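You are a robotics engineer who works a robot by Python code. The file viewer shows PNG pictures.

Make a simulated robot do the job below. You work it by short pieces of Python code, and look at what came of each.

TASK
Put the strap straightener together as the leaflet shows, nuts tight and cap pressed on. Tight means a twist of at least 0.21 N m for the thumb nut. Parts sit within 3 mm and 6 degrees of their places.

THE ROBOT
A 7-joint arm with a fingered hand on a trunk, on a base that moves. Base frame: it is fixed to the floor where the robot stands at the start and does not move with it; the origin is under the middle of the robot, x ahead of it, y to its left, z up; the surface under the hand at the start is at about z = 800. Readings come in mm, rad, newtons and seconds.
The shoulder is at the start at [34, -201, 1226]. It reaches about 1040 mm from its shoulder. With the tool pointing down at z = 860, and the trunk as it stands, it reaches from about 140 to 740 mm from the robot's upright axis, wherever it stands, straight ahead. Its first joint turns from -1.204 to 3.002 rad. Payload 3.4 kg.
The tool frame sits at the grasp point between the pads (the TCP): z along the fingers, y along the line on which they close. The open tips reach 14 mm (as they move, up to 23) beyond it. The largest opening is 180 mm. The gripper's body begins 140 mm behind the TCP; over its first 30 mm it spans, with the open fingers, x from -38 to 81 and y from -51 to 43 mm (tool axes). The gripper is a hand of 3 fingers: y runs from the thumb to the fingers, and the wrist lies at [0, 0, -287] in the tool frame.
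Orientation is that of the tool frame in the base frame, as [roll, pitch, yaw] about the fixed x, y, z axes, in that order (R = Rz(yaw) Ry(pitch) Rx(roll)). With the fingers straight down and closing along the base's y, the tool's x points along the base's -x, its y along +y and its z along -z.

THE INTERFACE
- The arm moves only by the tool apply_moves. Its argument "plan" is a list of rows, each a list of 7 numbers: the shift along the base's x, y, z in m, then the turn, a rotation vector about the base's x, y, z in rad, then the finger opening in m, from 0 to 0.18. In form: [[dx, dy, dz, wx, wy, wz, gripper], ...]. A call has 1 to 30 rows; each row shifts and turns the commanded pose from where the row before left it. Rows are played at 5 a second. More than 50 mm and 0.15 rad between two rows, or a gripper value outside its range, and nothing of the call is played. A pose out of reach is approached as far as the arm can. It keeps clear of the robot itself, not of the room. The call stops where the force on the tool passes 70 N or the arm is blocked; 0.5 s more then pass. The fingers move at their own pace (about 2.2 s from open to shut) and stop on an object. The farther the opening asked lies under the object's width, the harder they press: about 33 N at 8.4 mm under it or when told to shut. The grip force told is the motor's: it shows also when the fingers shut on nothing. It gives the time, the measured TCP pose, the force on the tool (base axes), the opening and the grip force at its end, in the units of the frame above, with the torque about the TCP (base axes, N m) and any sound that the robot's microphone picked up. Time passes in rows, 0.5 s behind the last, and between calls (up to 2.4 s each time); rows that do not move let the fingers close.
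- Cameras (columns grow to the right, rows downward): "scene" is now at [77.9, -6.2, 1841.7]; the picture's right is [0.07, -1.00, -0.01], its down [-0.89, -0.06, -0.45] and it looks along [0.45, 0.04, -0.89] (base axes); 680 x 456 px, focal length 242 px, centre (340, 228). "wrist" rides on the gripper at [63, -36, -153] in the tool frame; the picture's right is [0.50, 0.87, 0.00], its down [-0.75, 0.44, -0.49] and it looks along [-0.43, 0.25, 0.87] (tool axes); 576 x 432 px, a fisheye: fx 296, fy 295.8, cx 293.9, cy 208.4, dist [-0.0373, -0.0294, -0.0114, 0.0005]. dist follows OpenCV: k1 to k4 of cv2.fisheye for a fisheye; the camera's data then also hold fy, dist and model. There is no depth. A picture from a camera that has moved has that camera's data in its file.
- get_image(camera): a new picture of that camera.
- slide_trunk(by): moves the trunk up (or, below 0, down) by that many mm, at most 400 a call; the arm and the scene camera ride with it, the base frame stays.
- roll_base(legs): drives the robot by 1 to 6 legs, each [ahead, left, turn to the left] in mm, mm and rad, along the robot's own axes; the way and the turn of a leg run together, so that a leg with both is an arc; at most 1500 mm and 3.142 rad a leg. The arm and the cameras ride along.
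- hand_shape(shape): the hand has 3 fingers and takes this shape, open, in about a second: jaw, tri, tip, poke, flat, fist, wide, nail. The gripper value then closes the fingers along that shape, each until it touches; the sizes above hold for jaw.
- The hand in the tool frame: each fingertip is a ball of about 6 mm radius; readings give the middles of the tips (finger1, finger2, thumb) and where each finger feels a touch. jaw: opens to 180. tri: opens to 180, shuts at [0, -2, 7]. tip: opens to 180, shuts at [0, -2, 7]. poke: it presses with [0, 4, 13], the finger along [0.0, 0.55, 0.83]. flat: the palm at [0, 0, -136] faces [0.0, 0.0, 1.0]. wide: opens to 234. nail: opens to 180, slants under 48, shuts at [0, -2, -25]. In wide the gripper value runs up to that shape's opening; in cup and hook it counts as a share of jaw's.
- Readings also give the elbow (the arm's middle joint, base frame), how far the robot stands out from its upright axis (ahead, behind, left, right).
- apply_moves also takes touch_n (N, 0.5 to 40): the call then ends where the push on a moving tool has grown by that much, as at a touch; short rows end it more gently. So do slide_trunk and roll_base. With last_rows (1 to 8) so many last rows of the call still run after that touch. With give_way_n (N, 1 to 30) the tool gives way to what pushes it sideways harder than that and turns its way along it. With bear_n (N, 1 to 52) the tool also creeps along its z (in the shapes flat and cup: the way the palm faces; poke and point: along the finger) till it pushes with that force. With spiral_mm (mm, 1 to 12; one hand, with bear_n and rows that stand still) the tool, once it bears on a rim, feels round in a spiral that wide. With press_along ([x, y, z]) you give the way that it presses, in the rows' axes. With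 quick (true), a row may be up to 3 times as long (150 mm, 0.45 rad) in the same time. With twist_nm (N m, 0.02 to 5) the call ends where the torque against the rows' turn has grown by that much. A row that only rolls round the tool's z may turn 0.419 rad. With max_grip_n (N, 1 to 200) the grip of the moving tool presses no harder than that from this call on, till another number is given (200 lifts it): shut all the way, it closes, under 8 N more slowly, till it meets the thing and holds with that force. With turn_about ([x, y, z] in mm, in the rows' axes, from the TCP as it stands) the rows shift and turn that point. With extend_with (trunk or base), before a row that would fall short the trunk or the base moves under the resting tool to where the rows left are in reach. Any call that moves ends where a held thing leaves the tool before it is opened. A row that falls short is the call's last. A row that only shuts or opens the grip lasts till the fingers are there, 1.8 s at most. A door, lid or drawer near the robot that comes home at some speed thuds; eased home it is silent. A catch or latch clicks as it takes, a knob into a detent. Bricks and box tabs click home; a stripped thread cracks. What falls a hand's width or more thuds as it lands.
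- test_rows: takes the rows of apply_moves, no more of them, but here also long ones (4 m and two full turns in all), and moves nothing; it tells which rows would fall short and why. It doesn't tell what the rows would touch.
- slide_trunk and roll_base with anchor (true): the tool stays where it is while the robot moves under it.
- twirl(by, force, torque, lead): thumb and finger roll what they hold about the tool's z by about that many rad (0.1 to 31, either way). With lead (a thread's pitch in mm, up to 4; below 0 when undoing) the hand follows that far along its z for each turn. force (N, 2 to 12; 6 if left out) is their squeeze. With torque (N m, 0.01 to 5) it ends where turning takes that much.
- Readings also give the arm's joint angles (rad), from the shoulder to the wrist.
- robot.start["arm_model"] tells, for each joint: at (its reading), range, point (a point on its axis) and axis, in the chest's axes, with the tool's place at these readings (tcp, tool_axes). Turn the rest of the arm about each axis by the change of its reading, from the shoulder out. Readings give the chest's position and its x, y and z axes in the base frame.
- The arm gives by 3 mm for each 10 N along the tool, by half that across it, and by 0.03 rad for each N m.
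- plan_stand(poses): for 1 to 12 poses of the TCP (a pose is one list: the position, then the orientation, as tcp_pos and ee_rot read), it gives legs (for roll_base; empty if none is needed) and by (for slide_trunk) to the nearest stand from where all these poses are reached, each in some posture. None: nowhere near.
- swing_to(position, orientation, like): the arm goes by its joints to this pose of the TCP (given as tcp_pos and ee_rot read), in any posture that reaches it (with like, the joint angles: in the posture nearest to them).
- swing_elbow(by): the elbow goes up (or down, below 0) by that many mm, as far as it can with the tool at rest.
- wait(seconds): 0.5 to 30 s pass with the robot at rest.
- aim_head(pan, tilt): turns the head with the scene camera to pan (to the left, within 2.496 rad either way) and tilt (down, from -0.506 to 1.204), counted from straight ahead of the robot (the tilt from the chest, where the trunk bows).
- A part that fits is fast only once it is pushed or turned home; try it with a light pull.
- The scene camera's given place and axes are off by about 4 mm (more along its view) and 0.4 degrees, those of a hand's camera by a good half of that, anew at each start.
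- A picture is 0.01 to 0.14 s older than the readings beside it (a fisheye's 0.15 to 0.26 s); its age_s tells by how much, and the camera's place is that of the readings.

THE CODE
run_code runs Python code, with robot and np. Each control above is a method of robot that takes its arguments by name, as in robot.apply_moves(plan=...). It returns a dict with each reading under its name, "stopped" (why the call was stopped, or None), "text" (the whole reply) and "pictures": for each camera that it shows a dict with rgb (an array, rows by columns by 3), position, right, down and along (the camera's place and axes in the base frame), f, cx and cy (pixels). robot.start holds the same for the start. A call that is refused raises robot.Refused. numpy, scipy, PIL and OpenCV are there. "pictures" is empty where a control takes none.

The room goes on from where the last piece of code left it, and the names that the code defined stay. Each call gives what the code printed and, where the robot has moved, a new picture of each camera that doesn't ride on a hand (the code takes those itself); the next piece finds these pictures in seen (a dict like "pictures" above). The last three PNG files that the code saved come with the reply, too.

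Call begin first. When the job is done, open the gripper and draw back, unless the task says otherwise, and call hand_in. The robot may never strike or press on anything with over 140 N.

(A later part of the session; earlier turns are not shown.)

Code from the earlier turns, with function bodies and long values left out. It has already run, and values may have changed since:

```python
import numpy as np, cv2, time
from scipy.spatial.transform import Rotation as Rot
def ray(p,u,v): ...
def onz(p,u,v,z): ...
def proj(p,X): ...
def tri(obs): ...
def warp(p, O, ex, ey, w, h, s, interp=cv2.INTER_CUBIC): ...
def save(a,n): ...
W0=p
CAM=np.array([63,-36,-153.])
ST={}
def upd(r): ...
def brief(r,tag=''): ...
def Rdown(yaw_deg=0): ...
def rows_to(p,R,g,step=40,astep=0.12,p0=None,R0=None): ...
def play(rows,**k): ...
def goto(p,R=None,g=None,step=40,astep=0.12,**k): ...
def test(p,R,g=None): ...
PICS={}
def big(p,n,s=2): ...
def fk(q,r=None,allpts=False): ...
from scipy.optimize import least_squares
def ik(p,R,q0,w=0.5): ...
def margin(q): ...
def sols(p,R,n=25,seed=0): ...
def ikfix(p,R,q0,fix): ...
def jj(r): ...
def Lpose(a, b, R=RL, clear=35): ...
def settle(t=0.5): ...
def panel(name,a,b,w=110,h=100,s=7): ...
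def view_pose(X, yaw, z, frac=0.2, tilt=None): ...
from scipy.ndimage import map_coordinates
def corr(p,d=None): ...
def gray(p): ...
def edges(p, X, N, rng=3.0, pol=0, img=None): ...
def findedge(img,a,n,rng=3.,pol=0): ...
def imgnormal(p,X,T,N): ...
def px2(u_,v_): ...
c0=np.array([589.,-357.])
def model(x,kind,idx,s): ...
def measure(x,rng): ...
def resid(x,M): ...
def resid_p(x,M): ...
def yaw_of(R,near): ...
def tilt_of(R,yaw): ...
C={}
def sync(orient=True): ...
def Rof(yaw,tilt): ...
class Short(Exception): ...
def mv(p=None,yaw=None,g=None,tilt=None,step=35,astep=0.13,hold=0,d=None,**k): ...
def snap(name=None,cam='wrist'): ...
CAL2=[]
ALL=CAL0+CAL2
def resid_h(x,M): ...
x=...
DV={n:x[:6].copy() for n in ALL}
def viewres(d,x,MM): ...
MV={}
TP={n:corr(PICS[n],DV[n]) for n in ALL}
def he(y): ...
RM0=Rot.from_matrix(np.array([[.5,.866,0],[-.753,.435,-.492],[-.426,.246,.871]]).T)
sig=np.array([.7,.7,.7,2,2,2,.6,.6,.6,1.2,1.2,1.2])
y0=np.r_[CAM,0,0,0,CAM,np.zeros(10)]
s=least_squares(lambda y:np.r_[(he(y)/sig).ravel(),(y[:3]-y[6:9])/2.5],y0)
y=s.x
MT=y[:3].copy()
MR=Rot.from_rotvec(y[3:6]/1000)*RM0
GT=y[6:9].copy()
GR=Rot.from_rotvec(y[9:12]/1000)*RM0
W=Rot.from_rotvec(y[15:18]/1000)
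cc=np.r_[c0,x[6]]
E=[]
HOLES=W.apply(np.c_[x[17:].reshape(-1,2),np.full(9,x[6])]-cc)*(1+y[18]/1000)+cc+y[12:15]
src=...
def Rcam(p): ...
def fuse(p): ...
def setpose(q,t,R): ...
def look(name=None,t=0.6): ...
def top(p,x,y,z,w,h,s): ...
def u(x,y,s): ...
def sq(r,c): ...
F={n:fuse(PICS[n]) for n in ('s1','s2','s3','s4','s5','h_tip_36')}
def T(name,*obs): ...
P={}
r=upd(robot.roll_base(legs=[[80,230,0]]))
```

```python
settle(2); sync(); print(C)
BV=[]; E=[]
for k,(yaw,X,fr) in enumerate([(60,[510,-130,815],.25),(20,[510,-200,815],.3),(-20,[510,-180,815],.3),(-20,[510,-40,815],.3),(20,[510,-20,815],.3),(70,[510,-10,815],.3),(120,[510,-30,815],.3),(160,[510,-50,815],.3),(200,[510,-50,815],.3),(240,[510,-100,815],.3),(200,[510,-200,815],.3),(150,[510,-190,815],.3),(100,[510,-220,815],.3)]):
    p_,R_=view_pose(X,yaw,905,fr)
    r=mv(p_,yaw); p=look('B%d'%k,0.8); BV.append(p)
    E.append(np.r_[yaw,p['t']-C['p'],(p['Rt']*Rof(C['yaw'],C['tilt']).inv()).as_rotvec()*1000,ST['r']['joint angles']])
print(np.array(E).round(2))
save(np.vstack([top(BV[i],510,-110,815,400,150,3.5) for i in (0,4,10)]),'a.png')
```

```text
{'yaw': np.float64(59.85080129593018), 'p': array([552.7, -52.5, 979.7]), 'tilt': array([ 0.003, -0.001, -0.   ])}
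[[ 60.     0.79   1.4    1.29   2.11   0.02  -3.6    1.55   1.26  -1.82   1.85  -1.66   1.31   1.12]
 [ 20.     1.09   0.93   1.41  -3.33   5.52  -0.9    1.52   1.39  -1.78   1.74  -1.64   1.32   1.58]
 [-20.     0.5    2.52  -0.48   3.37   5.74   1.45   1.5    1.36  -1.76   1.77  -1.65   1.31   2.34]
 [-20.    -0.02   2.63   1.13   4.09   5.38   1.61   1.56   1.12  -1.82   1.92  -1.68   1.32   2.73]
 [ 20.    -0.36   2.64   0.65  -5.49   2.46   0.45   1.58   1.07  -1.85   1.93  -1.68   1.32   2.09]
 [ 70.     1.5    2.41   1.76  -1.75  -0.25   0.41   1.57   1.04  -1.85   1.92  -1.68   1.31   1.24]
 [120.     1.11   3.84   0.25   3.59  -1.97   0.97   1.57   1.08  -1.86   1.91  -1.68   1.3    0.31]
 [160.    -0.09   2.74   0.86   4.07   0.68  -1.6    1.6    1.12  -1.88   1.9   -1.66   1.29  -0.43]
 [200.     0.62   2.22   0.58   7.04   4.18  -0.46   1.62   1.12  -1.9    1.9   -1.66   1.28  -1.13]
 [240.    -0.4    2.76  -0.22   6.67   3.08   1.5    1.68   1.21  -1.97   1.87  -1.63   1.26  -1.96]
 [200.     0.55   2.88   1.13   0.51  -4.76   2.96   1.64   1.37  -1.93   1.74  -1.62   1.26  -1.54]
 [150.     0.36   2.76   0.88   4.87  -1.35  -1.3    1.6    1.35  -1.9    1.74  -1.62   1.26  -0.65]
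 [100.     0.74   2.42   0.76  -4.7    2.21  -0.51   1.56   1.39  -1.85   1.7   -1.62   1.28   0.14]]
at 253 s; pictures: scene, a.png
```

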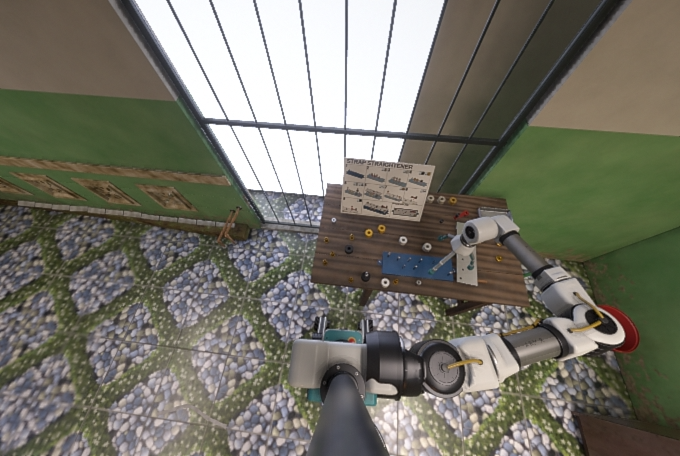

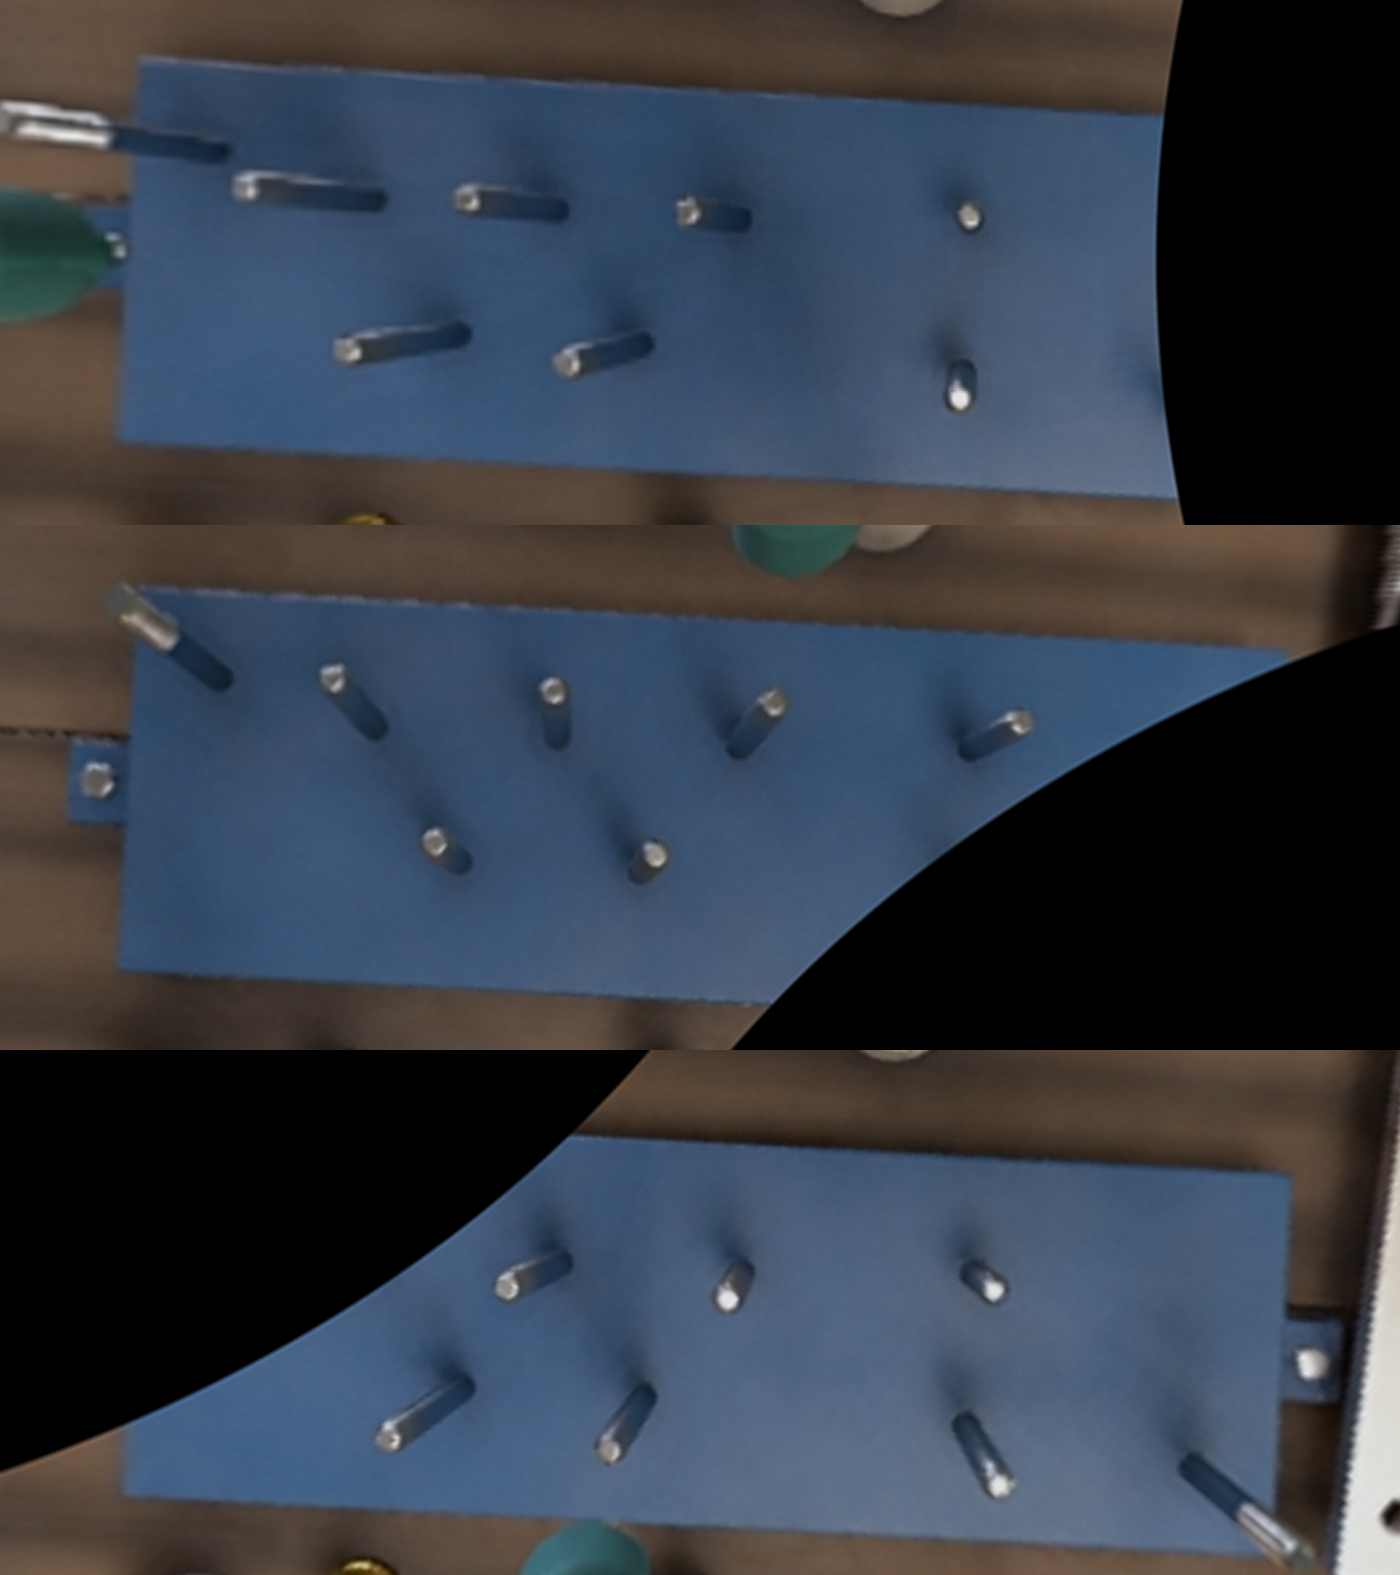

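```python
src = r'''
from scipy.ndimage import gaussian_filter
def prep(p):
    if 'G' not in p:
        a=p['rgb'].astype(np.float32); a=np.sqrt(a+4)*16
        U=cv2.resize(a,None,fx=3,fy=3,interpolation=cv2.INTER_CUBIC)
        U=cv2.GaussianBlur(U,(0,0),1.3)
        gx=cv2.Sobel(U,cv2.CV_32F,1,0,ksize=3)*3/8; gy=cv2.Sobel(U,cv2.CV_32F,0,1,ksize=3)*3/8
        p['G']=np.dstack([(gx*gx).mean(2),(gx*gy).mean(2),(gy*gy).mean(2)])
        r=cv2.GaussianBlur(p['rgb'].astype(np.float32),(0,0),1)
        teal=((r[...,1]>r[...,0]*1.25+4)&(r[...,1]>r[...,2]*0.93)).astype(np.uint8)
        teal=cv2.morphologyEx(teal,cv2.MORPH_OPEN,np.ones((3,3)))
        p['teal']=cv2.dilate(teal,np.ones((5,5)))>0
        p['teal'][:3]=p['teal'][-3:]=True; p['teal'][:,:3]=p['teal'][:,-3:]=True
    return p
def strength(p,a,n):
    G=p['G']; sh=a.shape[:-1]; A=(a.reshape(-1,2)*3+1)
    g=np.stack([map_coordinates(G[...,i],[A[:,1],A[:,0]],order=1,mode='nearest') for i in range(3)],-1).reshape(*sh,3)
    return np.sqrt(np.maximum(g[...,0]*n[...,0]**2+2*g[...,1]*n[...,0]*n[...,1]+g[...,2]*n[...,1]**2,0))
def vis(p,a):
    x=np.clip(np.round(a[:,0]).astype(int),0,575); y=np.clip(np.round(a[:,1]).astype(int),0,431)
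    return ~p['teal'][y,x]
def rev(p,O,feat,ax=(0,0,1),ds=1.0):
    # contour of a turned part; O foot point; feat: ('c',z,r[,mode]) circle, ('s',z0,z1,r) sides
    O=np.array(O,float); ax=np.array(ax,float); ax/=np.linalg.norm(ax)
    c=p['position']-O; h=c@ax; e1=c-h*ax; D=np.linalg.norm(e1); e1=e1/max(D,1e-6); e2=np.cross(ax,e1)
    X=[];T=[];N=[]
    for f in feat:
        if f[0]=='c':
            z,r=f[1],f[2]; mode=f[3] if len(f)>3 else 'all'
            n=f[4] if len(f)>4 else 36
            lim={'all':(-np.pi,np.pi*(1-2/n)),'near':(-1.45,1.45),'far':(np.pi-1.45,np.pi+1.45)}.get(mode,mode) if isinstance(mode,str) else mode
            s=np.linspace(lim[0],lim[1],n if mode=='all' else max(4,int(n*(lim[1]-lim[0])/6.28)))
            d=np.outer(np.cos(s),e1)+np.outer(np.sin(s),e2)
            X.append(O+z*ax+r*d); N.append(d); T.append(np.cross(ax,d))
        else:
            z0,z1,r=f[1:4]
            if D<r*1.3: continue
            a=np.arccos(r/D); n=f[4] if len(f)>4 else max(2,int(abs(z1-z0)*min(1,D/np.hypot(D,h)*1.2)/2.))
            for sg in (1,-1):
                d=np.cos(a)*e1+sg*np.sin(a)*e2; zz=np.linspace(z0,z1,n)
                X.append(O+np.outer(zz,ax)+r*d); N.append(np.tile(d,(n,1))); T.append(np.tile(ax,(n,1)))
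    return np.vstack(X),np.vstack(T),np.vstack(N)
def poly(pts,z=None,ds=4.,closed=True,trim=1.5):
    pts=np.array(pts,float); X=[];T=[];N=[]
    for i in range(len(pts)-(0 if closed else 1)):
        a,b=pts[i],pts[(i+1)%len(pts)]; L=np.linalg.norm(b-a); t=(b-a)/L
        s=np.linspace(trim,L-trim,max(2,int(L/ds)))
        X.append(a+np.outer(s,t)); T.append(np.tile(t,(len(s),1))); N.append(np.tile(np.cross(t,[0,0,1]),(len(s),1)))
    return np.vstack(X),np.vstack(T),np.vstack(N)
def sat(s): return np.tanh(s/30.)+0.15*np.minimum(s,150)/60.
def score(p,cont):
    prep(p); a,n=imgnormal(p,*cont); v=vis(p,a)
    return (sat(strength(p,a,n))*v).sum()
def grid(ps,O,feat,rng=4,stp=.25,ax=(0,0,1)):
    g=np.arange(-rng,rng+1e-6,stp); GX,GY=np.meshgrid(g,g,indexing='ij'); S=np.zeros(GX.shape); nt=0
    for p in ps:
        prep(p); X,T,N=rev(p,O,feat,ax); a,n=imgnormal(p,X,T,N); v=vis(p,a)
        if v.sum()<5: continue
        jx=proj(p,X+[1,0,0])-a; jy=proj(p,X+[0,1,0])-a
        A=a[v]+GX[...,None,None]*jx[v]+GY[...,None,None]*jy[v]
        S+=sat(strength(p,A,np.broadcast_to(n[v],A.shape))).sum(-1); nt+=v.sum()
    i,j=np.unravel_index(S.argmax(),S.shape); d=np.array([g[i],g[j]])
    if 0<i<len(g)-1 and 0<j<len(g)-1:
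        d+=stp*.5*np.array([(S[i-1,j]-S[i+1,j])/(S[i-1,j]-2*S[i,j]+S[i+1,j]-1e-9),(S[i,j-1]-S[i,j+1])/(S[i,j-1]-2*S[i,j]+S[i,j+1]-1e-9)])
    return np.array(O,float)+[*d,0],S.max()/max(nt,1)
def crop(p,X,conts=(),half=40,s=5,col=(255,0,0)):
    c=np.round(proj(p,X)).astype(int); M=np.array([[s,0,(half-c[0])*s],[0,s,(half-c[1])*s]],float)
    im=cv2.warpAffine(p['rgb'],M,(2*half*s,2*half*s),flags=cv2.INTER_CUBIC)
    for k in conts:
        for q in proj(p,k[0] if isinstance(k,tuple) else k):
            q=(q-c+half)*s; cv2.circle(im,(int(round(q[0])),int(round(q[1]))),1,col,-1)
    return im
def mosaic(ims,n):
    ims=list(ims)
    while len(ims)%n: ims.append(np.zeros_like(ims[0]))
    return np.vstack([np.hstack(ims[i:i+n]) for i in range(0,len(ims),n)])
'''
open('h7.py','w').write(src); exec(src)
from scipy.optimize import minimize
def basecont(b,p):
    c=np.array([b[0],b[1],b[2]]); e1=np.array([np.sin(b[3]),-np.cos(b[3]),0]); e2=np.array([np.cos(b[3]),np.sin(b[3]),0])
    return poly([c+sx*b[4]*e1+sy*b[5]*e2 for sx,sy in ((-1,-1),(1,-1),(1,1),(-1,1))],ds=5)
def fitbase(ps,b,rng):
    M=[]
    for p in ps:
        prep(p); X,T_,N=basecont(b,p); a,n=imgnormal(p,X,T_,N)
        rgb=p['rgb'].astype(float); img=(rgb[...,2]-rgb[...,0])/(rgb.sum(2)+30)*300
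        q,st,ok=findedge(img,a,n,rng,-1); v=X-p['position']; v/=np.linalg.norm(v,axis=1)[:,None]
        ok&=vis(p,a)&(st>12)&((v*N).sum(1)>0.0)
        M.append((p,ok,q,n))
    return M
def bres(b,M): return np.concatenate([((proj(p,basecont(b0,p)[0]*0+basepts(b))-q)*n).sum(1)[ok] for p,ok,q,n in M])
def basepts(b):
    c=np.array(b[:3]); e1=np.array([np.sin(b[3]),-np.cos(b[3]),0]); e2=np.array([np.cos(b[3]),np.sin(b[3]),0])
    return c+np.outer(UV[:,0]*b[4],e1)+np.outer(UV[:,1]*b[5],e2)
b0=np.array([504.5,-113,815,-0.054,166,55])
UV=np.array([[t,s] for s in (-1,1) for t in np.linspace(-.98,.98,60)]+[[s,t] for s in (-1,1) for t in np.r_[np.linspace(-.95,-.3,12),np.linspace(.3,.95,12)]])
def basecont(b,p=None):
    e1=np.array([np.sin(b[3]),-np.cos(b[3]),0]); e2=np.array([np.cos(b[3]),np.sin(b[3]),0])
    lg=np.abs(UV[:,1])==1
    N=np.where(lg[:,None],np.outer(UV[:,1],e2),np.outer(UV[:,0],e1))
    return basepts(b),np.cross([0,0,1],N),N
b=b0.copy()
for rng in (7,4,2):
    M=fitbase(BV,b,rng); s=least_squares(lambda b:sq(bres(b,M),.5),b); b=s.x; print(b,len(s.fun),np.median(np.abs(bres(b,M))))
OLD=[fuse(PICS[n]) for n in ('s1','s3','s4','s5','h_tip_36')]
bo=b.copy()
for rng in (4,2):
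    M=fitbase(OLD,bo,rng); s=least_squares(lambda d:sq(bres(b+[d[0],d[1],0,d[2],0,0],M),.5),[0,0,0.]); bo=b+[s.x[0],s.x[1],0,s.x[2],0,0]; print('old stand',s.x)
PINS={}
for n,h in (('S2',52),('D',26),('B3',40),('A3',40),('B2',40),('A2',40),('B1',40),('A1',40),('S1',52)):
    ft=[('s',h-22,h-3,4.0,8),('c',h-2,4.,'far',24)]
    O,sc=grid(BV,[P[n][0],P[n][1],b[2]],ft,3); PINS[n]=O; print(n,O,round(sc,2))
A=HOLES[:,:2]; B=np.array([PINS[n][:2] for n in ('S2','D','B3','A3','B2','A2','B1','A1','S1')])
def rigid(A,B):
    a=A-A.mean(0); b_=B-B.mean(0); th=np.arctan2((a[:,0]*b_[:,1]-a[:,1]*b_[:,0]).sum(),(a*b_).sum()); R=np.array([[np.cos(th),-np.sin(th)],[np.sin(th),np.cos(th)]])
    return th,R,B.mean(0)-R@A.mean(0),np.sqrt((b_**2).sum()/(a**2).sum())
th,R2,t2,sc=rigid(A,B); print(np.degrees(th),sc); print(A@R2.T+t2-B)
```

```text
[ 504.016 -111.522  815.771   -0.055  165.072   55.222] 1487 0.2903092238563022
[ 504.013 -111.515  815.732   -0.055  165.079   55.234] 1478 0.2980752649342784
[ 504.011 -111.52   815.703   -0.055  165.073   55.243] 1467 0.29973616572087547
old stand [ 0.488 -1.432  0.003]
old stand [ 0.492 -1.442  0.003]
S2 [ 466.285 -248.687  815.703] 0.45
D [ 521.35  -187.347  815.703] 0.41
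B3 [ 478.352 -184.855  815.703] 0.41
A3 [ 521.742 -121.496  815.703] 0.38
B2 [485.958 -93.422 815.703] 0.4
A2 [524.451 -69.409 815.703] 0.4
B1 [489.488 -41.676 815.703] 0.44
A1 [528.064 -17.763 815.703] 0.42
S1 [541.872  25.664 815.703] 0.54
-85.03378696033225 0.9969691733212861
[[-0.206 -0.492]
 [-0.157 -0.187]
 [-0.212 -0.117]
 [ 0.124  0.013]
 [ 0.452  0.007]
 [ 0.36  -0.212]
 [-0.059  0.135]
 [-0.271  0.028]
 [-0.03   0.825]]
at 253 s; pictures: none, as the robot has not moved
```

```python
BASE=b.copy()
def loc(xy,b):
    e1=np.array([np.sin(b[3]),-np.cos(b[3])]); e2=np.array([np.cos(b[3]),np.sin(b[3])]); d=np.array(xy)[...,:2]-b[:2]
    return np.stack([d@e1,d@e2],-1)
def glob(uv,b=None):
    b=BASE if b is None else b
    e1=np.array([np.sin(b[3]),-np.cos(b[3]),0]); e2=np.array([np.cos(b[3]),np.sin(b[3]),0])
    return np.array(b[:3])+uv[0]*e1+uv[1]*e2
names=('S2','D','B3','A3','B2','A2','B1','A1','S1')
Hh=(A-A.mean(0))@R2.T*sc+B.mean(0)
LOC={n:0.7*loc(Hh[i],b)+0.3*loc(B[i],b) for i,n in enumerate(names)}
print(LOC)
mv([520,50,950],60)
r=upd(robot.roll_base(legs=[[25,-70,0]])); settle(2.5); sync(False); brief(ST['r']); print(ST['r']['robot x, y, heading'])
PV=[]; E=[]
for k,(yaw,X,fr,z) in enumerate([(60,[450,20,815],.25,905),(120,[430,120,815],.3,915),(60,[450,190,815],.3,915),(10,[520,290,815],.3,885),(80,[560,290,815],.3,885),(0,[620,240,815],.3,885),(60,[630,120,815],.3,885),(0,[640,40,815],.3,885),(40,[610,-100,815],.3,900),(120,[600,-100,815],.3,900)]):
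    p_,R_=view_pose(X,yaw,z,fr)
    if k==3: mv([None,270,915])
    r=mv(p_,yaw); p=look('P%d'%k,0.8); PV.append(p)
    E.append(np.r_[yaw,p['t']-C['p'],(p['Rt']*Rof(C['yaw'],C['tilt']).inv()).as_rotvec()*1000,ST['r']['joint angles']])
print(np.array(E).round(2))
save(mosaic([crop(PV[0],P['b6']-[0,0,15]),crop(PV[0],P['w3']-[0,0,10]),crop(PV[1],P['dr']-[0,0,40],half=66,s=3)[:396,:396].repeat(1,0) if 0 else cv2.resize(crop(PV[0],P['dr']-[0,0,40],half=60,s=4),(400,400)),crop(PV[3],P['b3']-[0,0,15]),crop(PV[5],P['k']-[0,0,10]),crop(PV[5],P['sp1']-[0,0,15]),crop(PV[6],P['y2']-[0,0,10]),crop(PV[9],PINS['A2']+[0,0,20]),crop(BV[0],PINS['S1']+[0,0,25]),crop(BV[5],PINS['S1']+[0,0,25]),cv2.resize(crop(PV[1],P['dr']-[0,0,40],half=60,s=4),(400,400)),crop(BV[7],P['sp2']-[0,0,15])],4),'a.png')
```

```text
{'S2': array([139.064, -30.227]), 'D': array([74.728, 21.315]), 'B3': array([ 74.543, -21.705]), 'A3': array([ 8.943, 18.301]), 'B2': array([-17.086, -18.657]), 'A2': array([-42.955,  18.332]), 'B1': array([-68.907, -18.322]), 'A1': array([-94.755,  18.666]), 'S1': array([-139.343,   30.193])}
 p [546.4 -36.4 949.2] rot [ 3.137  0.009 -2.095] F [-0.5, -0.3, 0.1] T [0.08, -0.04, -0.01] gap 180.0 gf 0.0 stop: None
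[103.8, 150.7, -0.006]
[[ 60.    -0.83   7.5    2.19   0.06   0.22   0.56   1.59   0.78  -1.9    2.15  -1.75   1.3    1.91]
 [120.    -2.16  11.5    3.25   3.66   1.12   0.6    1.61   0.5   -1.9    2.09  -1.71   1.29   1.08]
 [ 60.     0.08  16.55   2.92   0.35   3.87  -0.83   1.55   0.33  -1.81   1.93  -1.69   1.35   2.14]
 [ 10.    -0.48  15.25   1.18   0.92   2.75  -2.15   1.45   0.06  -1.76   1.48  -1.69   1.36   2.83]
 [ 80.    -1.21  14.73   1.39   1.97  -4.05   3.63   1.47   0.04  -1.78   1.37  -1.65   1.33   1.51]
 [  0.    -2.24  15.33   1.51  -0.85   3.97   0.29   1.45   0.14  -1.74   1.26  -1.64   1.36   2.71]
 [ 60.    -5.05  15.59   1.06  -1.55  -1.32   1.06   1.49   0.41  -1.79   1.47  -1.63   1.31   1.59]
 [  0.    -1.94  16.66   3.82   1.64   1.73   4.83   1.48   0.58  -1.78   1.5   -1.64   1.31   2.49]
 [ 40.    -2.37  14.46   2.31   3.5   -0.77   2.97   1.55   0.94  -1.82   1.67  -1.62   1.29   1.61]
 [120.    -1.58  15.13   1.05   3.02   2.02   0.04   1.55   0.95  -1.82   1.7   -1.63   1.29   0.24]]
at 292 s; pictures: scene, a.png
```

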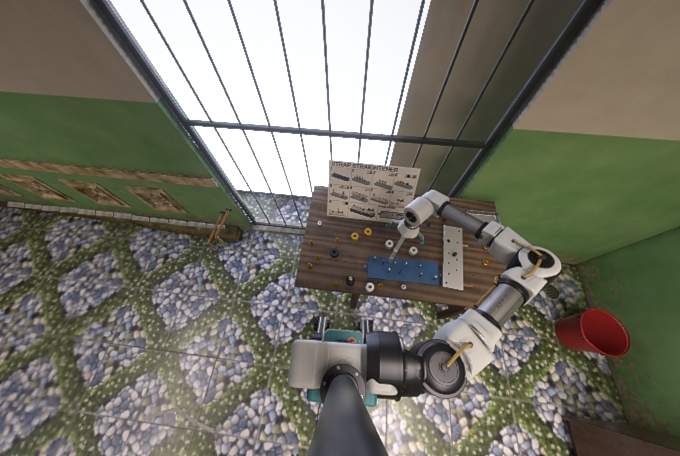

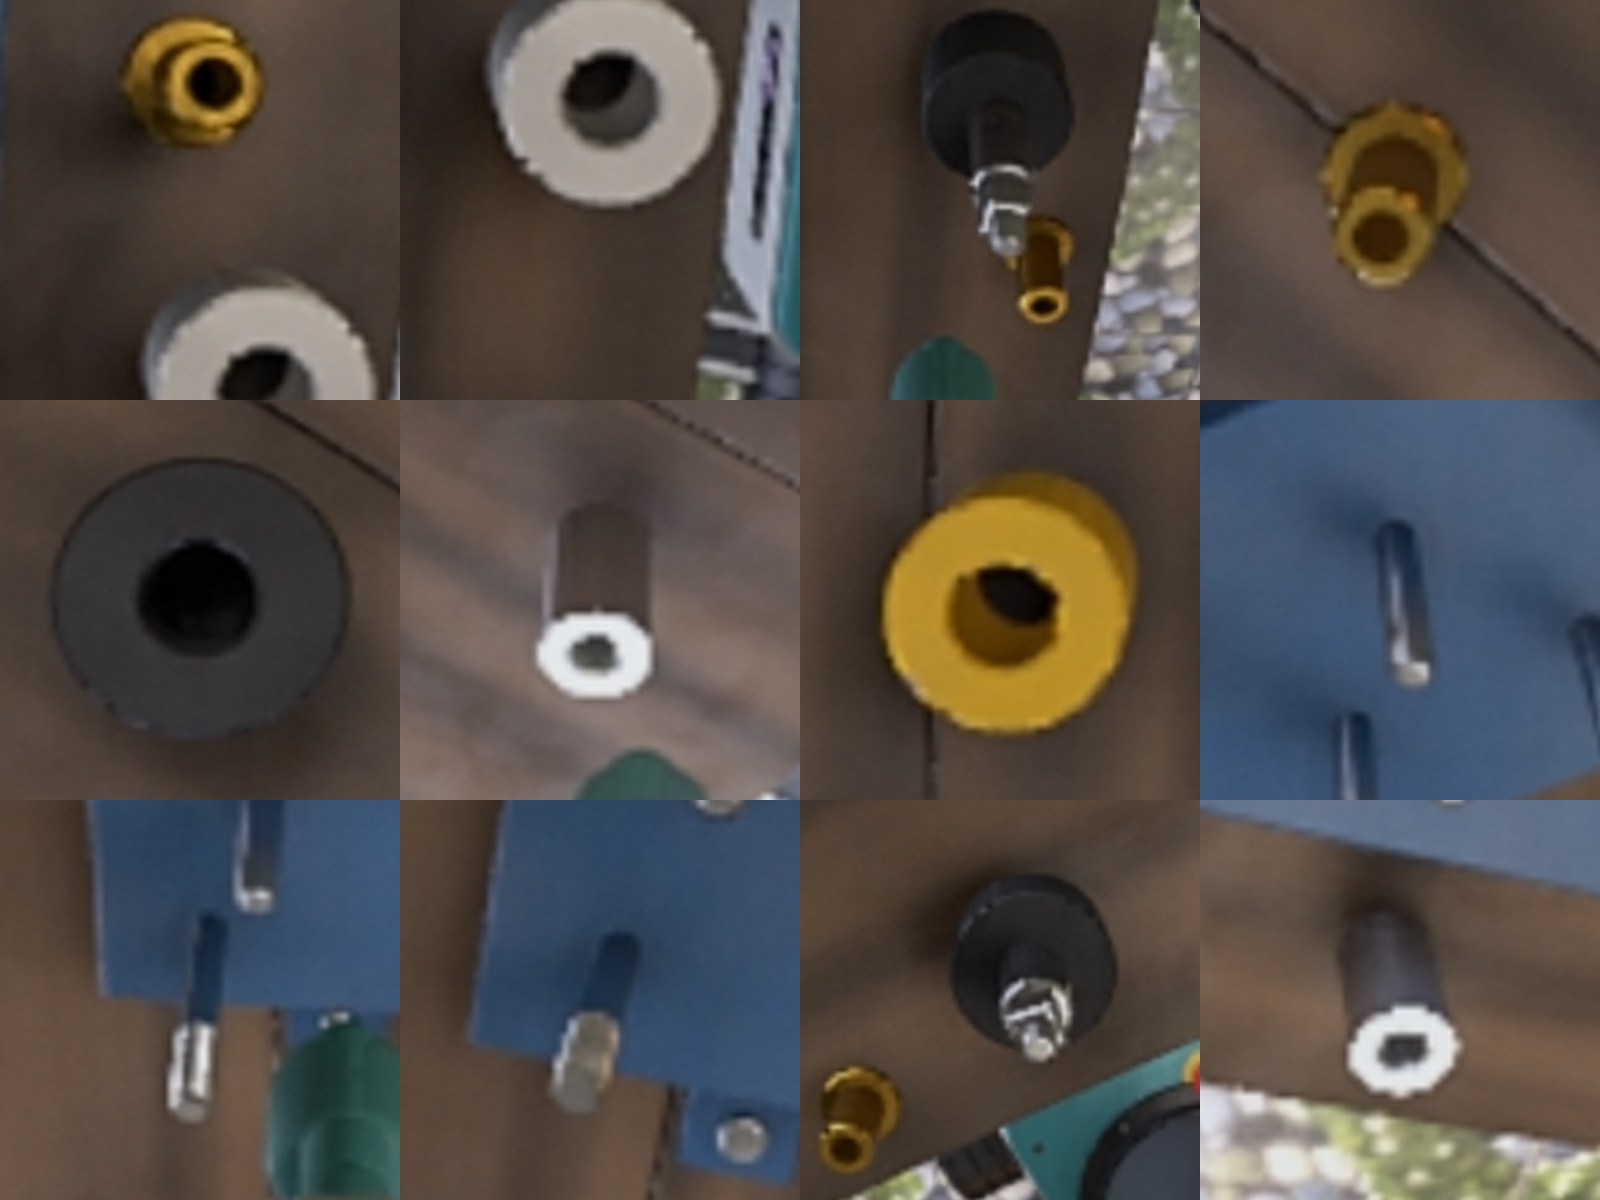

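```python
print(ST['r']['text'])
FT={'w':[('c',24,17.,'all',48),('c',24,7.5,'all',24)],'y':[('c',24,17.,'all',48),('c',24,7.5,'all',24)],'k':[('c',24,20.,'all',48),('c',24,7.5,'all',24)],'b':[('c',30,7.,'all',24),('c',30,4.5,'all',16),('c',3,11,(-2,2),30)]}
for i,p in enumerate(PV):
    o=[]
    for n in ('b1','b2','b3','b4','b5','b6','w1','w2','w3','y1','y2','k'):
        O=np.array([*P[n][:2],800.]); a=proj(p,O)
        if 120<a[0]<460 and 25<a[1]<270:
            Q,sc=grid([p],O,FT[n[0]],20,1.); o.append('%s %s %.2f'%(n,(Q-O)[:2].round(1),sc))
    print(i,o)
```

```text
time: 292.4
tcp_pos: [600.1, -84.5, 901.1]
ee_rot: [3.141, 0.005, -1.048]
force: [0.4, 0.0, -0.3]
mean force: [0.06, 0.02, 0.05]
ft_torque: [0.0, 0.0, -0.02]
finger_gap: 180.0
gripper_force: 0.1
shape: tip
fingertips: [[84.1, 47.6, 8.4], [-83.1, 48.3, 7.2], [-0.2, -96.1, 6.6]]
joint angles: [1.546, 0.946, -1.824, 1.7, -1.63, 1.293, 0.239]
elbow: [375.7, -343.1, 1293.4]
trunk travel left (down, up): [-415.0, 127.0]
robot x, y, heading: [102.1, 157.4, 0.001]
stands out: [599.0, 282.0, 253.0, 580.0]
chest position: [108.6, 146.7, 1307.0]
chest axes: [[0.9999, -0.0035, -0.014], [0.0035, 1.0, 0.0048], [0.014, -0.0049, 0.9999]]
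head pan, tilt: [0.068, 1.1]
0 ['b1 [  3. -20.] 0.83', 'b6 [  0. -20.] 0.78', 'w3 [  1. -20.] 0.60']
1 ['b5 [ 0.3 -8.6] 0.51', 'b6 [-1.7 -9.2] 0.98', 'w3 [ -0.8 -10.4] 0.62', 'k [ 1.3 -8.1] 0.46']
2 ['b1 [-20. -20.] 0.00', 'b2 [ 2.5 -0. ] 0.62', 'b3 [2.  1.1] 0.50', 'b4 [4.1 1.3] 0.58', 'b5 [1.2 1. ] 0.52', 'k [2.8 2. ] 0.44']
3 ['b1 [ 1.2 -2.4] 0.84', 'b2 [ 1.2 -2. ] 0.74', 'b3 [ 1.  -1.1] 0.50', 'b4 [ 1.1 -1.9] 0.45', 'k [ 1.3 -1.7] 0.37']
4 ['b2 [-0.7 -2.1] 0.46', 'b3 [-0.2 -1.2] 0.49', 'b4 [ 1.5 -2.2] 0.49', 'k [-0.1 -1.9] 0.30']
5 ['b1 [-1.  -1.3] 0.59', 'b2 [-1.  -1.2] 0.49', 'b3 [-0.5 -0.4] 0.58', 'b4 [ 0.1 -1. ] 0.65', 'y2 [ 0.8 -3. ] 0.96', 'k [-1.1 -0.4] 0.30']
6 ['b1 [-2.9  0.1] 0.47', 'y1 [-1.1 -1.5] 0.49', 'y2 [-0.2  0.5] 0.48', 'k [-2.7  2.6] 0.35']
7 ['b1 [-0.8  2.4] 0.50', 'w1 [-0.4 -3.6] 0.49', 'y1 [2.7 0.2] 0.45', 'y2 [1.4 1.1] 0.47']
8 ['w1 [-1.1  1.1] 0.54', 'w2 [-1.9  0.5] 0.58']
9 ['w1 [-2.9 -0.1] 0.60', 'w2 [-2.  -1.1] 0.64', 'y1 [0.2 1.2] 0.78']
at 292 s; pictures: none, as the robot has not moved
```

```python
def chk(p,ns):
    o=[]
    for n in ns:
        O=np.array([*P[n][:2],800.]); Q,sc=grid([p],O,FT[n[0]],8,.5); o.append('%s %s'%(n,(Q-O)[:2].round(1)))
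    return o
for i in range(2):
    p=look(t=1.5); print(ST['r']['time'],ST['r']['robot x, y, heading'],p['t']-C['p'],chk(p,['w1','w2']))
p_,R_=view_pose([450,20,815],60,905,.25)
r=mv(p_,60); print(r['robot x, y, heading'],ST['p']-C['p'])
for i in range(5):
    p=look(t=0.5); print(ST['r']['time'],ST['r']['robot x, y, heading'],p['t']-C['p'],p['age_s'],chk(p,['b6','w3']))
```

```text
293.9 [102.1, 157.4, 0.001] [-1.547 15.15   1.043] ['w1 [-3.5 -0.4]', 'w2 [-2.  -1.1]']
295.4 [102.1, 157.4, 0.001] [-1.546 15.152  1.043] ['w1 [-3.4 -0.3]', 'w2 [-2.  -1.1]']
[102.1, 157.4, 0.001] [-1.224 14.787  1.1  ]
298.3 [102.1, 157.4, 0.001] [-0.93  14.833  1.475] 0.206 ['b6 [0.3 1.5]', 'w3 [0.5 1.3]']
298.8 [102.1, 157.4, 0.001] [-0.875 14.733  1.43 ] 0.184 ['b6 [0.1 1.4]', 'w3 [0.4 1.2]']
299.3 [102.1, 157.4, 0.001] [-0.874 14.785  1.473] 0.195 ['b6 [0.1 1.4]', 'w3 [0.4 1.3]']
299.8 [102.1, 157.4, 0.001] [-0.875 14.83   1.473] 0.206 ['b6 [0.1 1.4]', 'w3 [0.4 1.2]']
300.3 [102.1, 157.4, 0.001] [-0.877 14.885  1.473] 0.183 ['b6 [0.1 1.4]', 'w3 [0.4 1.3]']
at 300 s; pictures: scene
```

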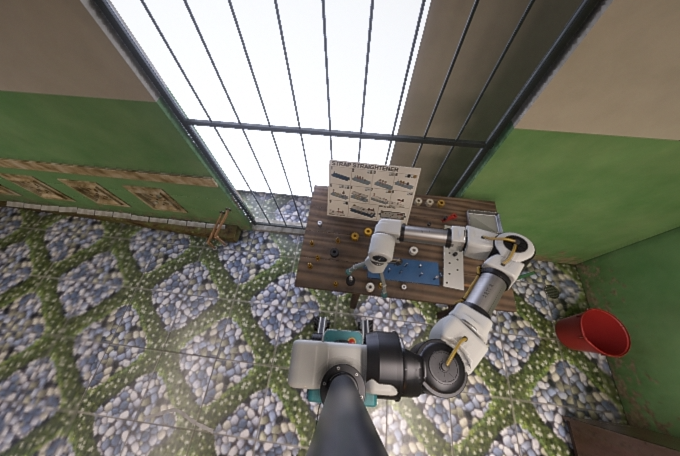

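```python
C['p']=C['p']+[-1.2,14.9,1.4]
PV[0]=p
for k,(yaw,X,fr,z) in enumerate([(120,[430,120,815],.3,915),(200,[430,60,815],.35,915),(40,[420,-60,815],.35,900),(130,[420,-80,815],.35,900)]):
    p_,R_=view_pose(X,yaw,z,fr); mv(p_,yaw); PV.append(look('P%d'%(10+k),0.8))
PV=[PV[0]]+PV[3:]
def good(ps,O,h=20,dmax=330):
    out=[]
    for p in ps:
        a=proj(p,np.array(O)+[0,0,h]); prep(p)
        if 40<a[0]<540 and 20<a[1]<410 and np.linalg.norm(p['position']-O)<dmax and not p['teal'][int(a[1]),int(a[0])]: out.append(p)
    return out
def fitdims(ns,mk,d0,ps):
    Os={}
    for n in ns:
        O=np.array([*P[n][:2],800.]); g=good(ps,O); Os[n]=(grid(g,O,mk(d0),5,.5)[0],g)
    d=np.array(d0,float)
    for it in range(2):
        f=lambda d:-sum(score(p,rev(p,O,mk(d))) for O,g in Os.values() for p in g)
        d=minimize(f,d,method='Powell',bounds=[(v-2,v+2) for v in d],options=dict(xtol=.05,maxiter=2)).x
        for n in ns: Os[n]=(grid(Os[n][1],Os[n][0],mk(d),1.5,.25)[0],Os[n][1])
    print(ns,d,{n:(Os[n][0][:2].round(1).tolist(),len(Os[n][1])) for n in ns})
    for n in ns: P[n][:2]=Os[n][0][:2]
    return d,Os
ring=lambda d:[('c',d[0],d[1],'all',48),('c',d[0],d[2],'all',24)]
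mkb=lambda d:[('c',d[0],d[1],'all',24),('c',d[0],d[2],'all',16),('c',d[3],d[4],(-2,2),30)]
dw,Ow=fitdims(['w1','w2','w3'],ring,[24.5,17,7.5],PV)
dy,Oy=fitdims(['y1','y2'],ring,[24.5,17,7.5],PV)
dk,Ok=fitdims(['k'],ring,[24.5,20,7.5],PV)
ds,Osp=fitdims(['sp1','sp2'],ring,[33,9,4.5],PV)
db,Ob=fitdims(['b1','b2','b3','b4','b5','b6'],mkb,[30,7,4.5,3,10.5],PV)
ims=[]
for n,Os,ft in [('b1',Ob,mkb(db)),('b3',Ob,mkb(db)),('b6',Ob,mkb(db)),('w1',Ow,ring(dw)),('sp2',Osp,ring(ds)),('k',Ok,ring(dk))]:
    O,g=Os[n]
    for p in g[:2]: ims.append(crop(p,O+[0,0,18],[rev(p,O,ft)],half=32,s=6))
save(mosaic(ims,4),'a.png')
```

```text
['w1', 'w2', 'w3'] [27.847 18.05   7.757] {'w1': ([630.4, -50.6], 4), 'w2': ([601.5, -166.8], 3), 'w3': ([411.2, 43.8], 6)}
['y1', 'y2'] [27.228 18.044  8.026] {'y1': ([689.2, 56.2], 3), 'y2': ([660.1, 121.5], 3)}
['k'] [27.77  20.541  7.837] {'k': ([568.6, 218.0], 6)}
['sp1', 'sp2'] [34.508 10.304  4.656] {'sp1': ([720.1, 303.5], 2), 'sp2': ([418.0, -106.3], 3)}
['b1', 'b2', 'b3', 'b4', 'b5', 'b6'] [32.332  6.794  4.134  2.317 11.398] {'b1': ([636.1, 205.8], 5), 'b2': ([613.3, 334.0], 3), 'b3': ([539.2, 296.9], 3), 'b4': ([494.4, 330.4], 3), 'b5': ([416.7, 200.8], 3), 'b6': ([421.9, -7.4], 6)}
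at 317 s; pictures: scene, a.png
```

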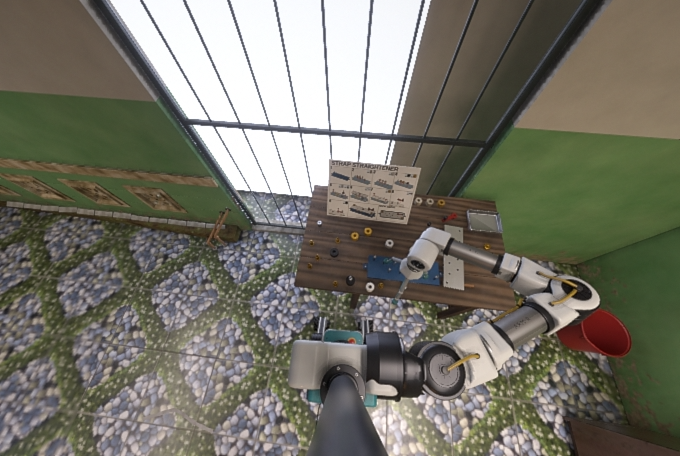

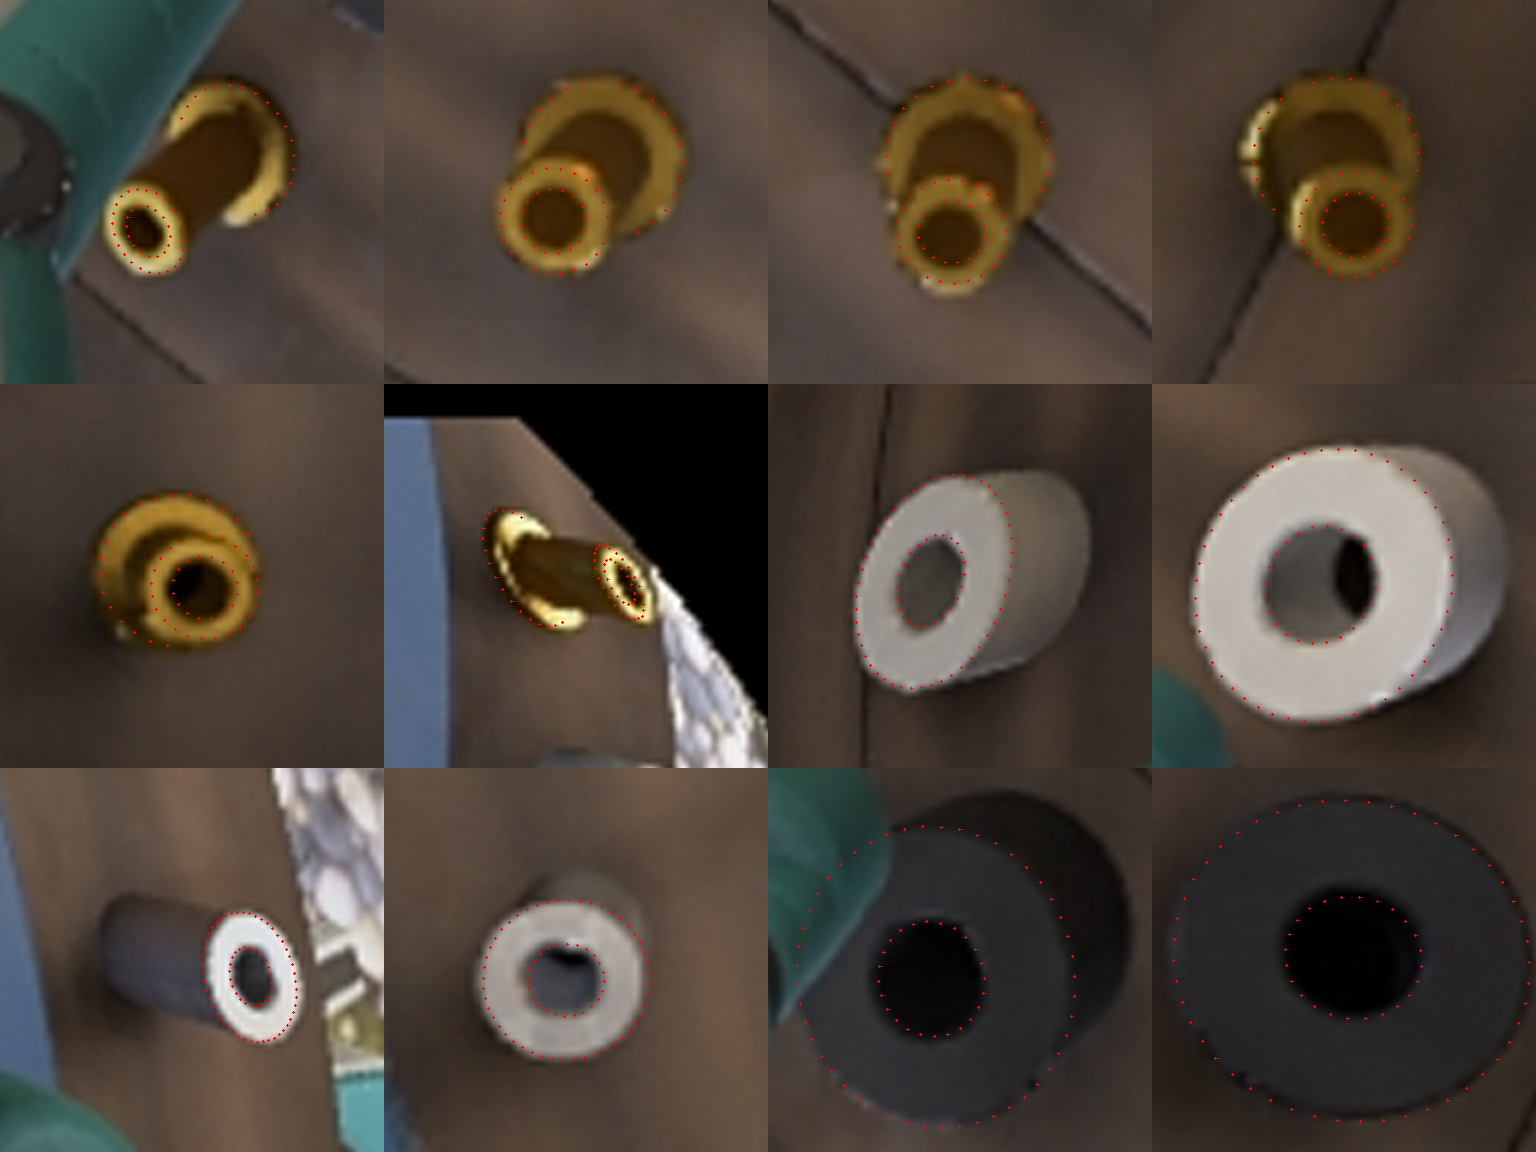

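```python
def refit_base(ps,rngs=(4,2)):
    bo=BASE.copy()
    for rng in rngs:
        M=fitbase(ps,bo,rng); s=least_squares(lambda d:np.r_[sq(bres(BASE+[d[0],d[1],0,d[2]/1000,0,0],M),.5),d[0]/5,d[1]/5,d[2]/10],[0,0,0.]); bo=BASE+[s.x[0],s.x[1],0,s.x[2]/1000,0,0]
    print('base shift',s.x,len(s.fun)); return bo
BASE=refit_base([PICS[n] for n in ('P8','P9','P10','P11','P12','P13')]+[PV[0]])
mv([None,None,915],g=20)
mv([540,130,915],60); mv([540,130,830])
r=mv([540,130,805],step=2,touch_n=2.5); brief(r); print(r['fingertips']); print(r['text'].split('\n')[-1])
p=look(); brief(ST['r']); print(p['t'],ST['r']['mean force']); big(p,'a.png')
mv(d=[0,0,12]); mv([None,None,900])
X=glob([120,25]); mv([X[0],X[1],900],0); mv([None,None,840])
r=mv([None,None,820],step=2,touch_n=2.5); brief(r); print(r['fingertips'])
p=look(); brief(ST['r']); print(p['t'],ST['r']['mean force']); big(p,'b.png')
mv(d=[0,0,12]); mv([None,None,915])
```

```text
base shift [-0.316 -0.441  0.123] 501
   ! ["stopped in row 11: the force on the tool changed by as much as was asked; the commanded pose now lies on the row's line, as far along as the tool got"]
 p [539.5 130.9 814.1] rot [-3.14  -0.002 -2.091] F [-0.6, 0.0, 0.6] T [0.03, 0.01, -0.03] gap 20.3 gf 0.1 stop: stopped in row 11: the force on the tool changed by as much as was asked; the commanded pose now lies on the row's line, as far along as the tool got
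[[14.1, 8.9, 6.9], [-14.0, 8.1, 7.3], [-0.2, -16.6, 7.3]]
stopped in row 11: the force on the tool changed by as much as was asked; the commanded pose now lies on the row's line, as far along as the tool got
 p [540.3 131.7 815.7] rot [-3.14  -0.002 -2.091] F [0.1, 0.0, -0.4] T [0.01, 0.01, 0.02] gap 20.3 gf 0.1 stop: None
[539.653 132.321 815.58 ] [-0.07, -0.23, 0.6]
   ! ['touch: [[13.5, 8.6, 14.0], [-14.2, 7.0, 14.1], -]', "stopped in row 8: the force on the tool changed by as much as was asked; the commanded pose now lies on the row's line, as far along as the tool got"]
 p [ 523.1 -232.1  828.7] rot [ 3.138 -0.004 -3.137] F [-0.5, 0.4, 1.6] T [0.04, 0.02, -0.01] gap 20.6 gf 0.0 stop: stopped in row 8: the force on the tool changed by as much as was asked; the commanded pose now lies on the row's line, as far along as the tool got
[[14.1, 8.9, 6.9], [-14.0, 8.1, 7.3], [0.2, -17.0, 7.0]]
 p [ 523.  -232.2  828.7] rot [ 3.138 -0.004 -3.137] F [1.1, 1.1, 2.0] T [-0.02, 0.01, 0.04] gap 21.3 gf 0.0 stop: None
[ 522.301 -232.419  829.022] [-0.09, 0.02, 0.92]
at 336 s; pictures: scene, a.png, b.png
```

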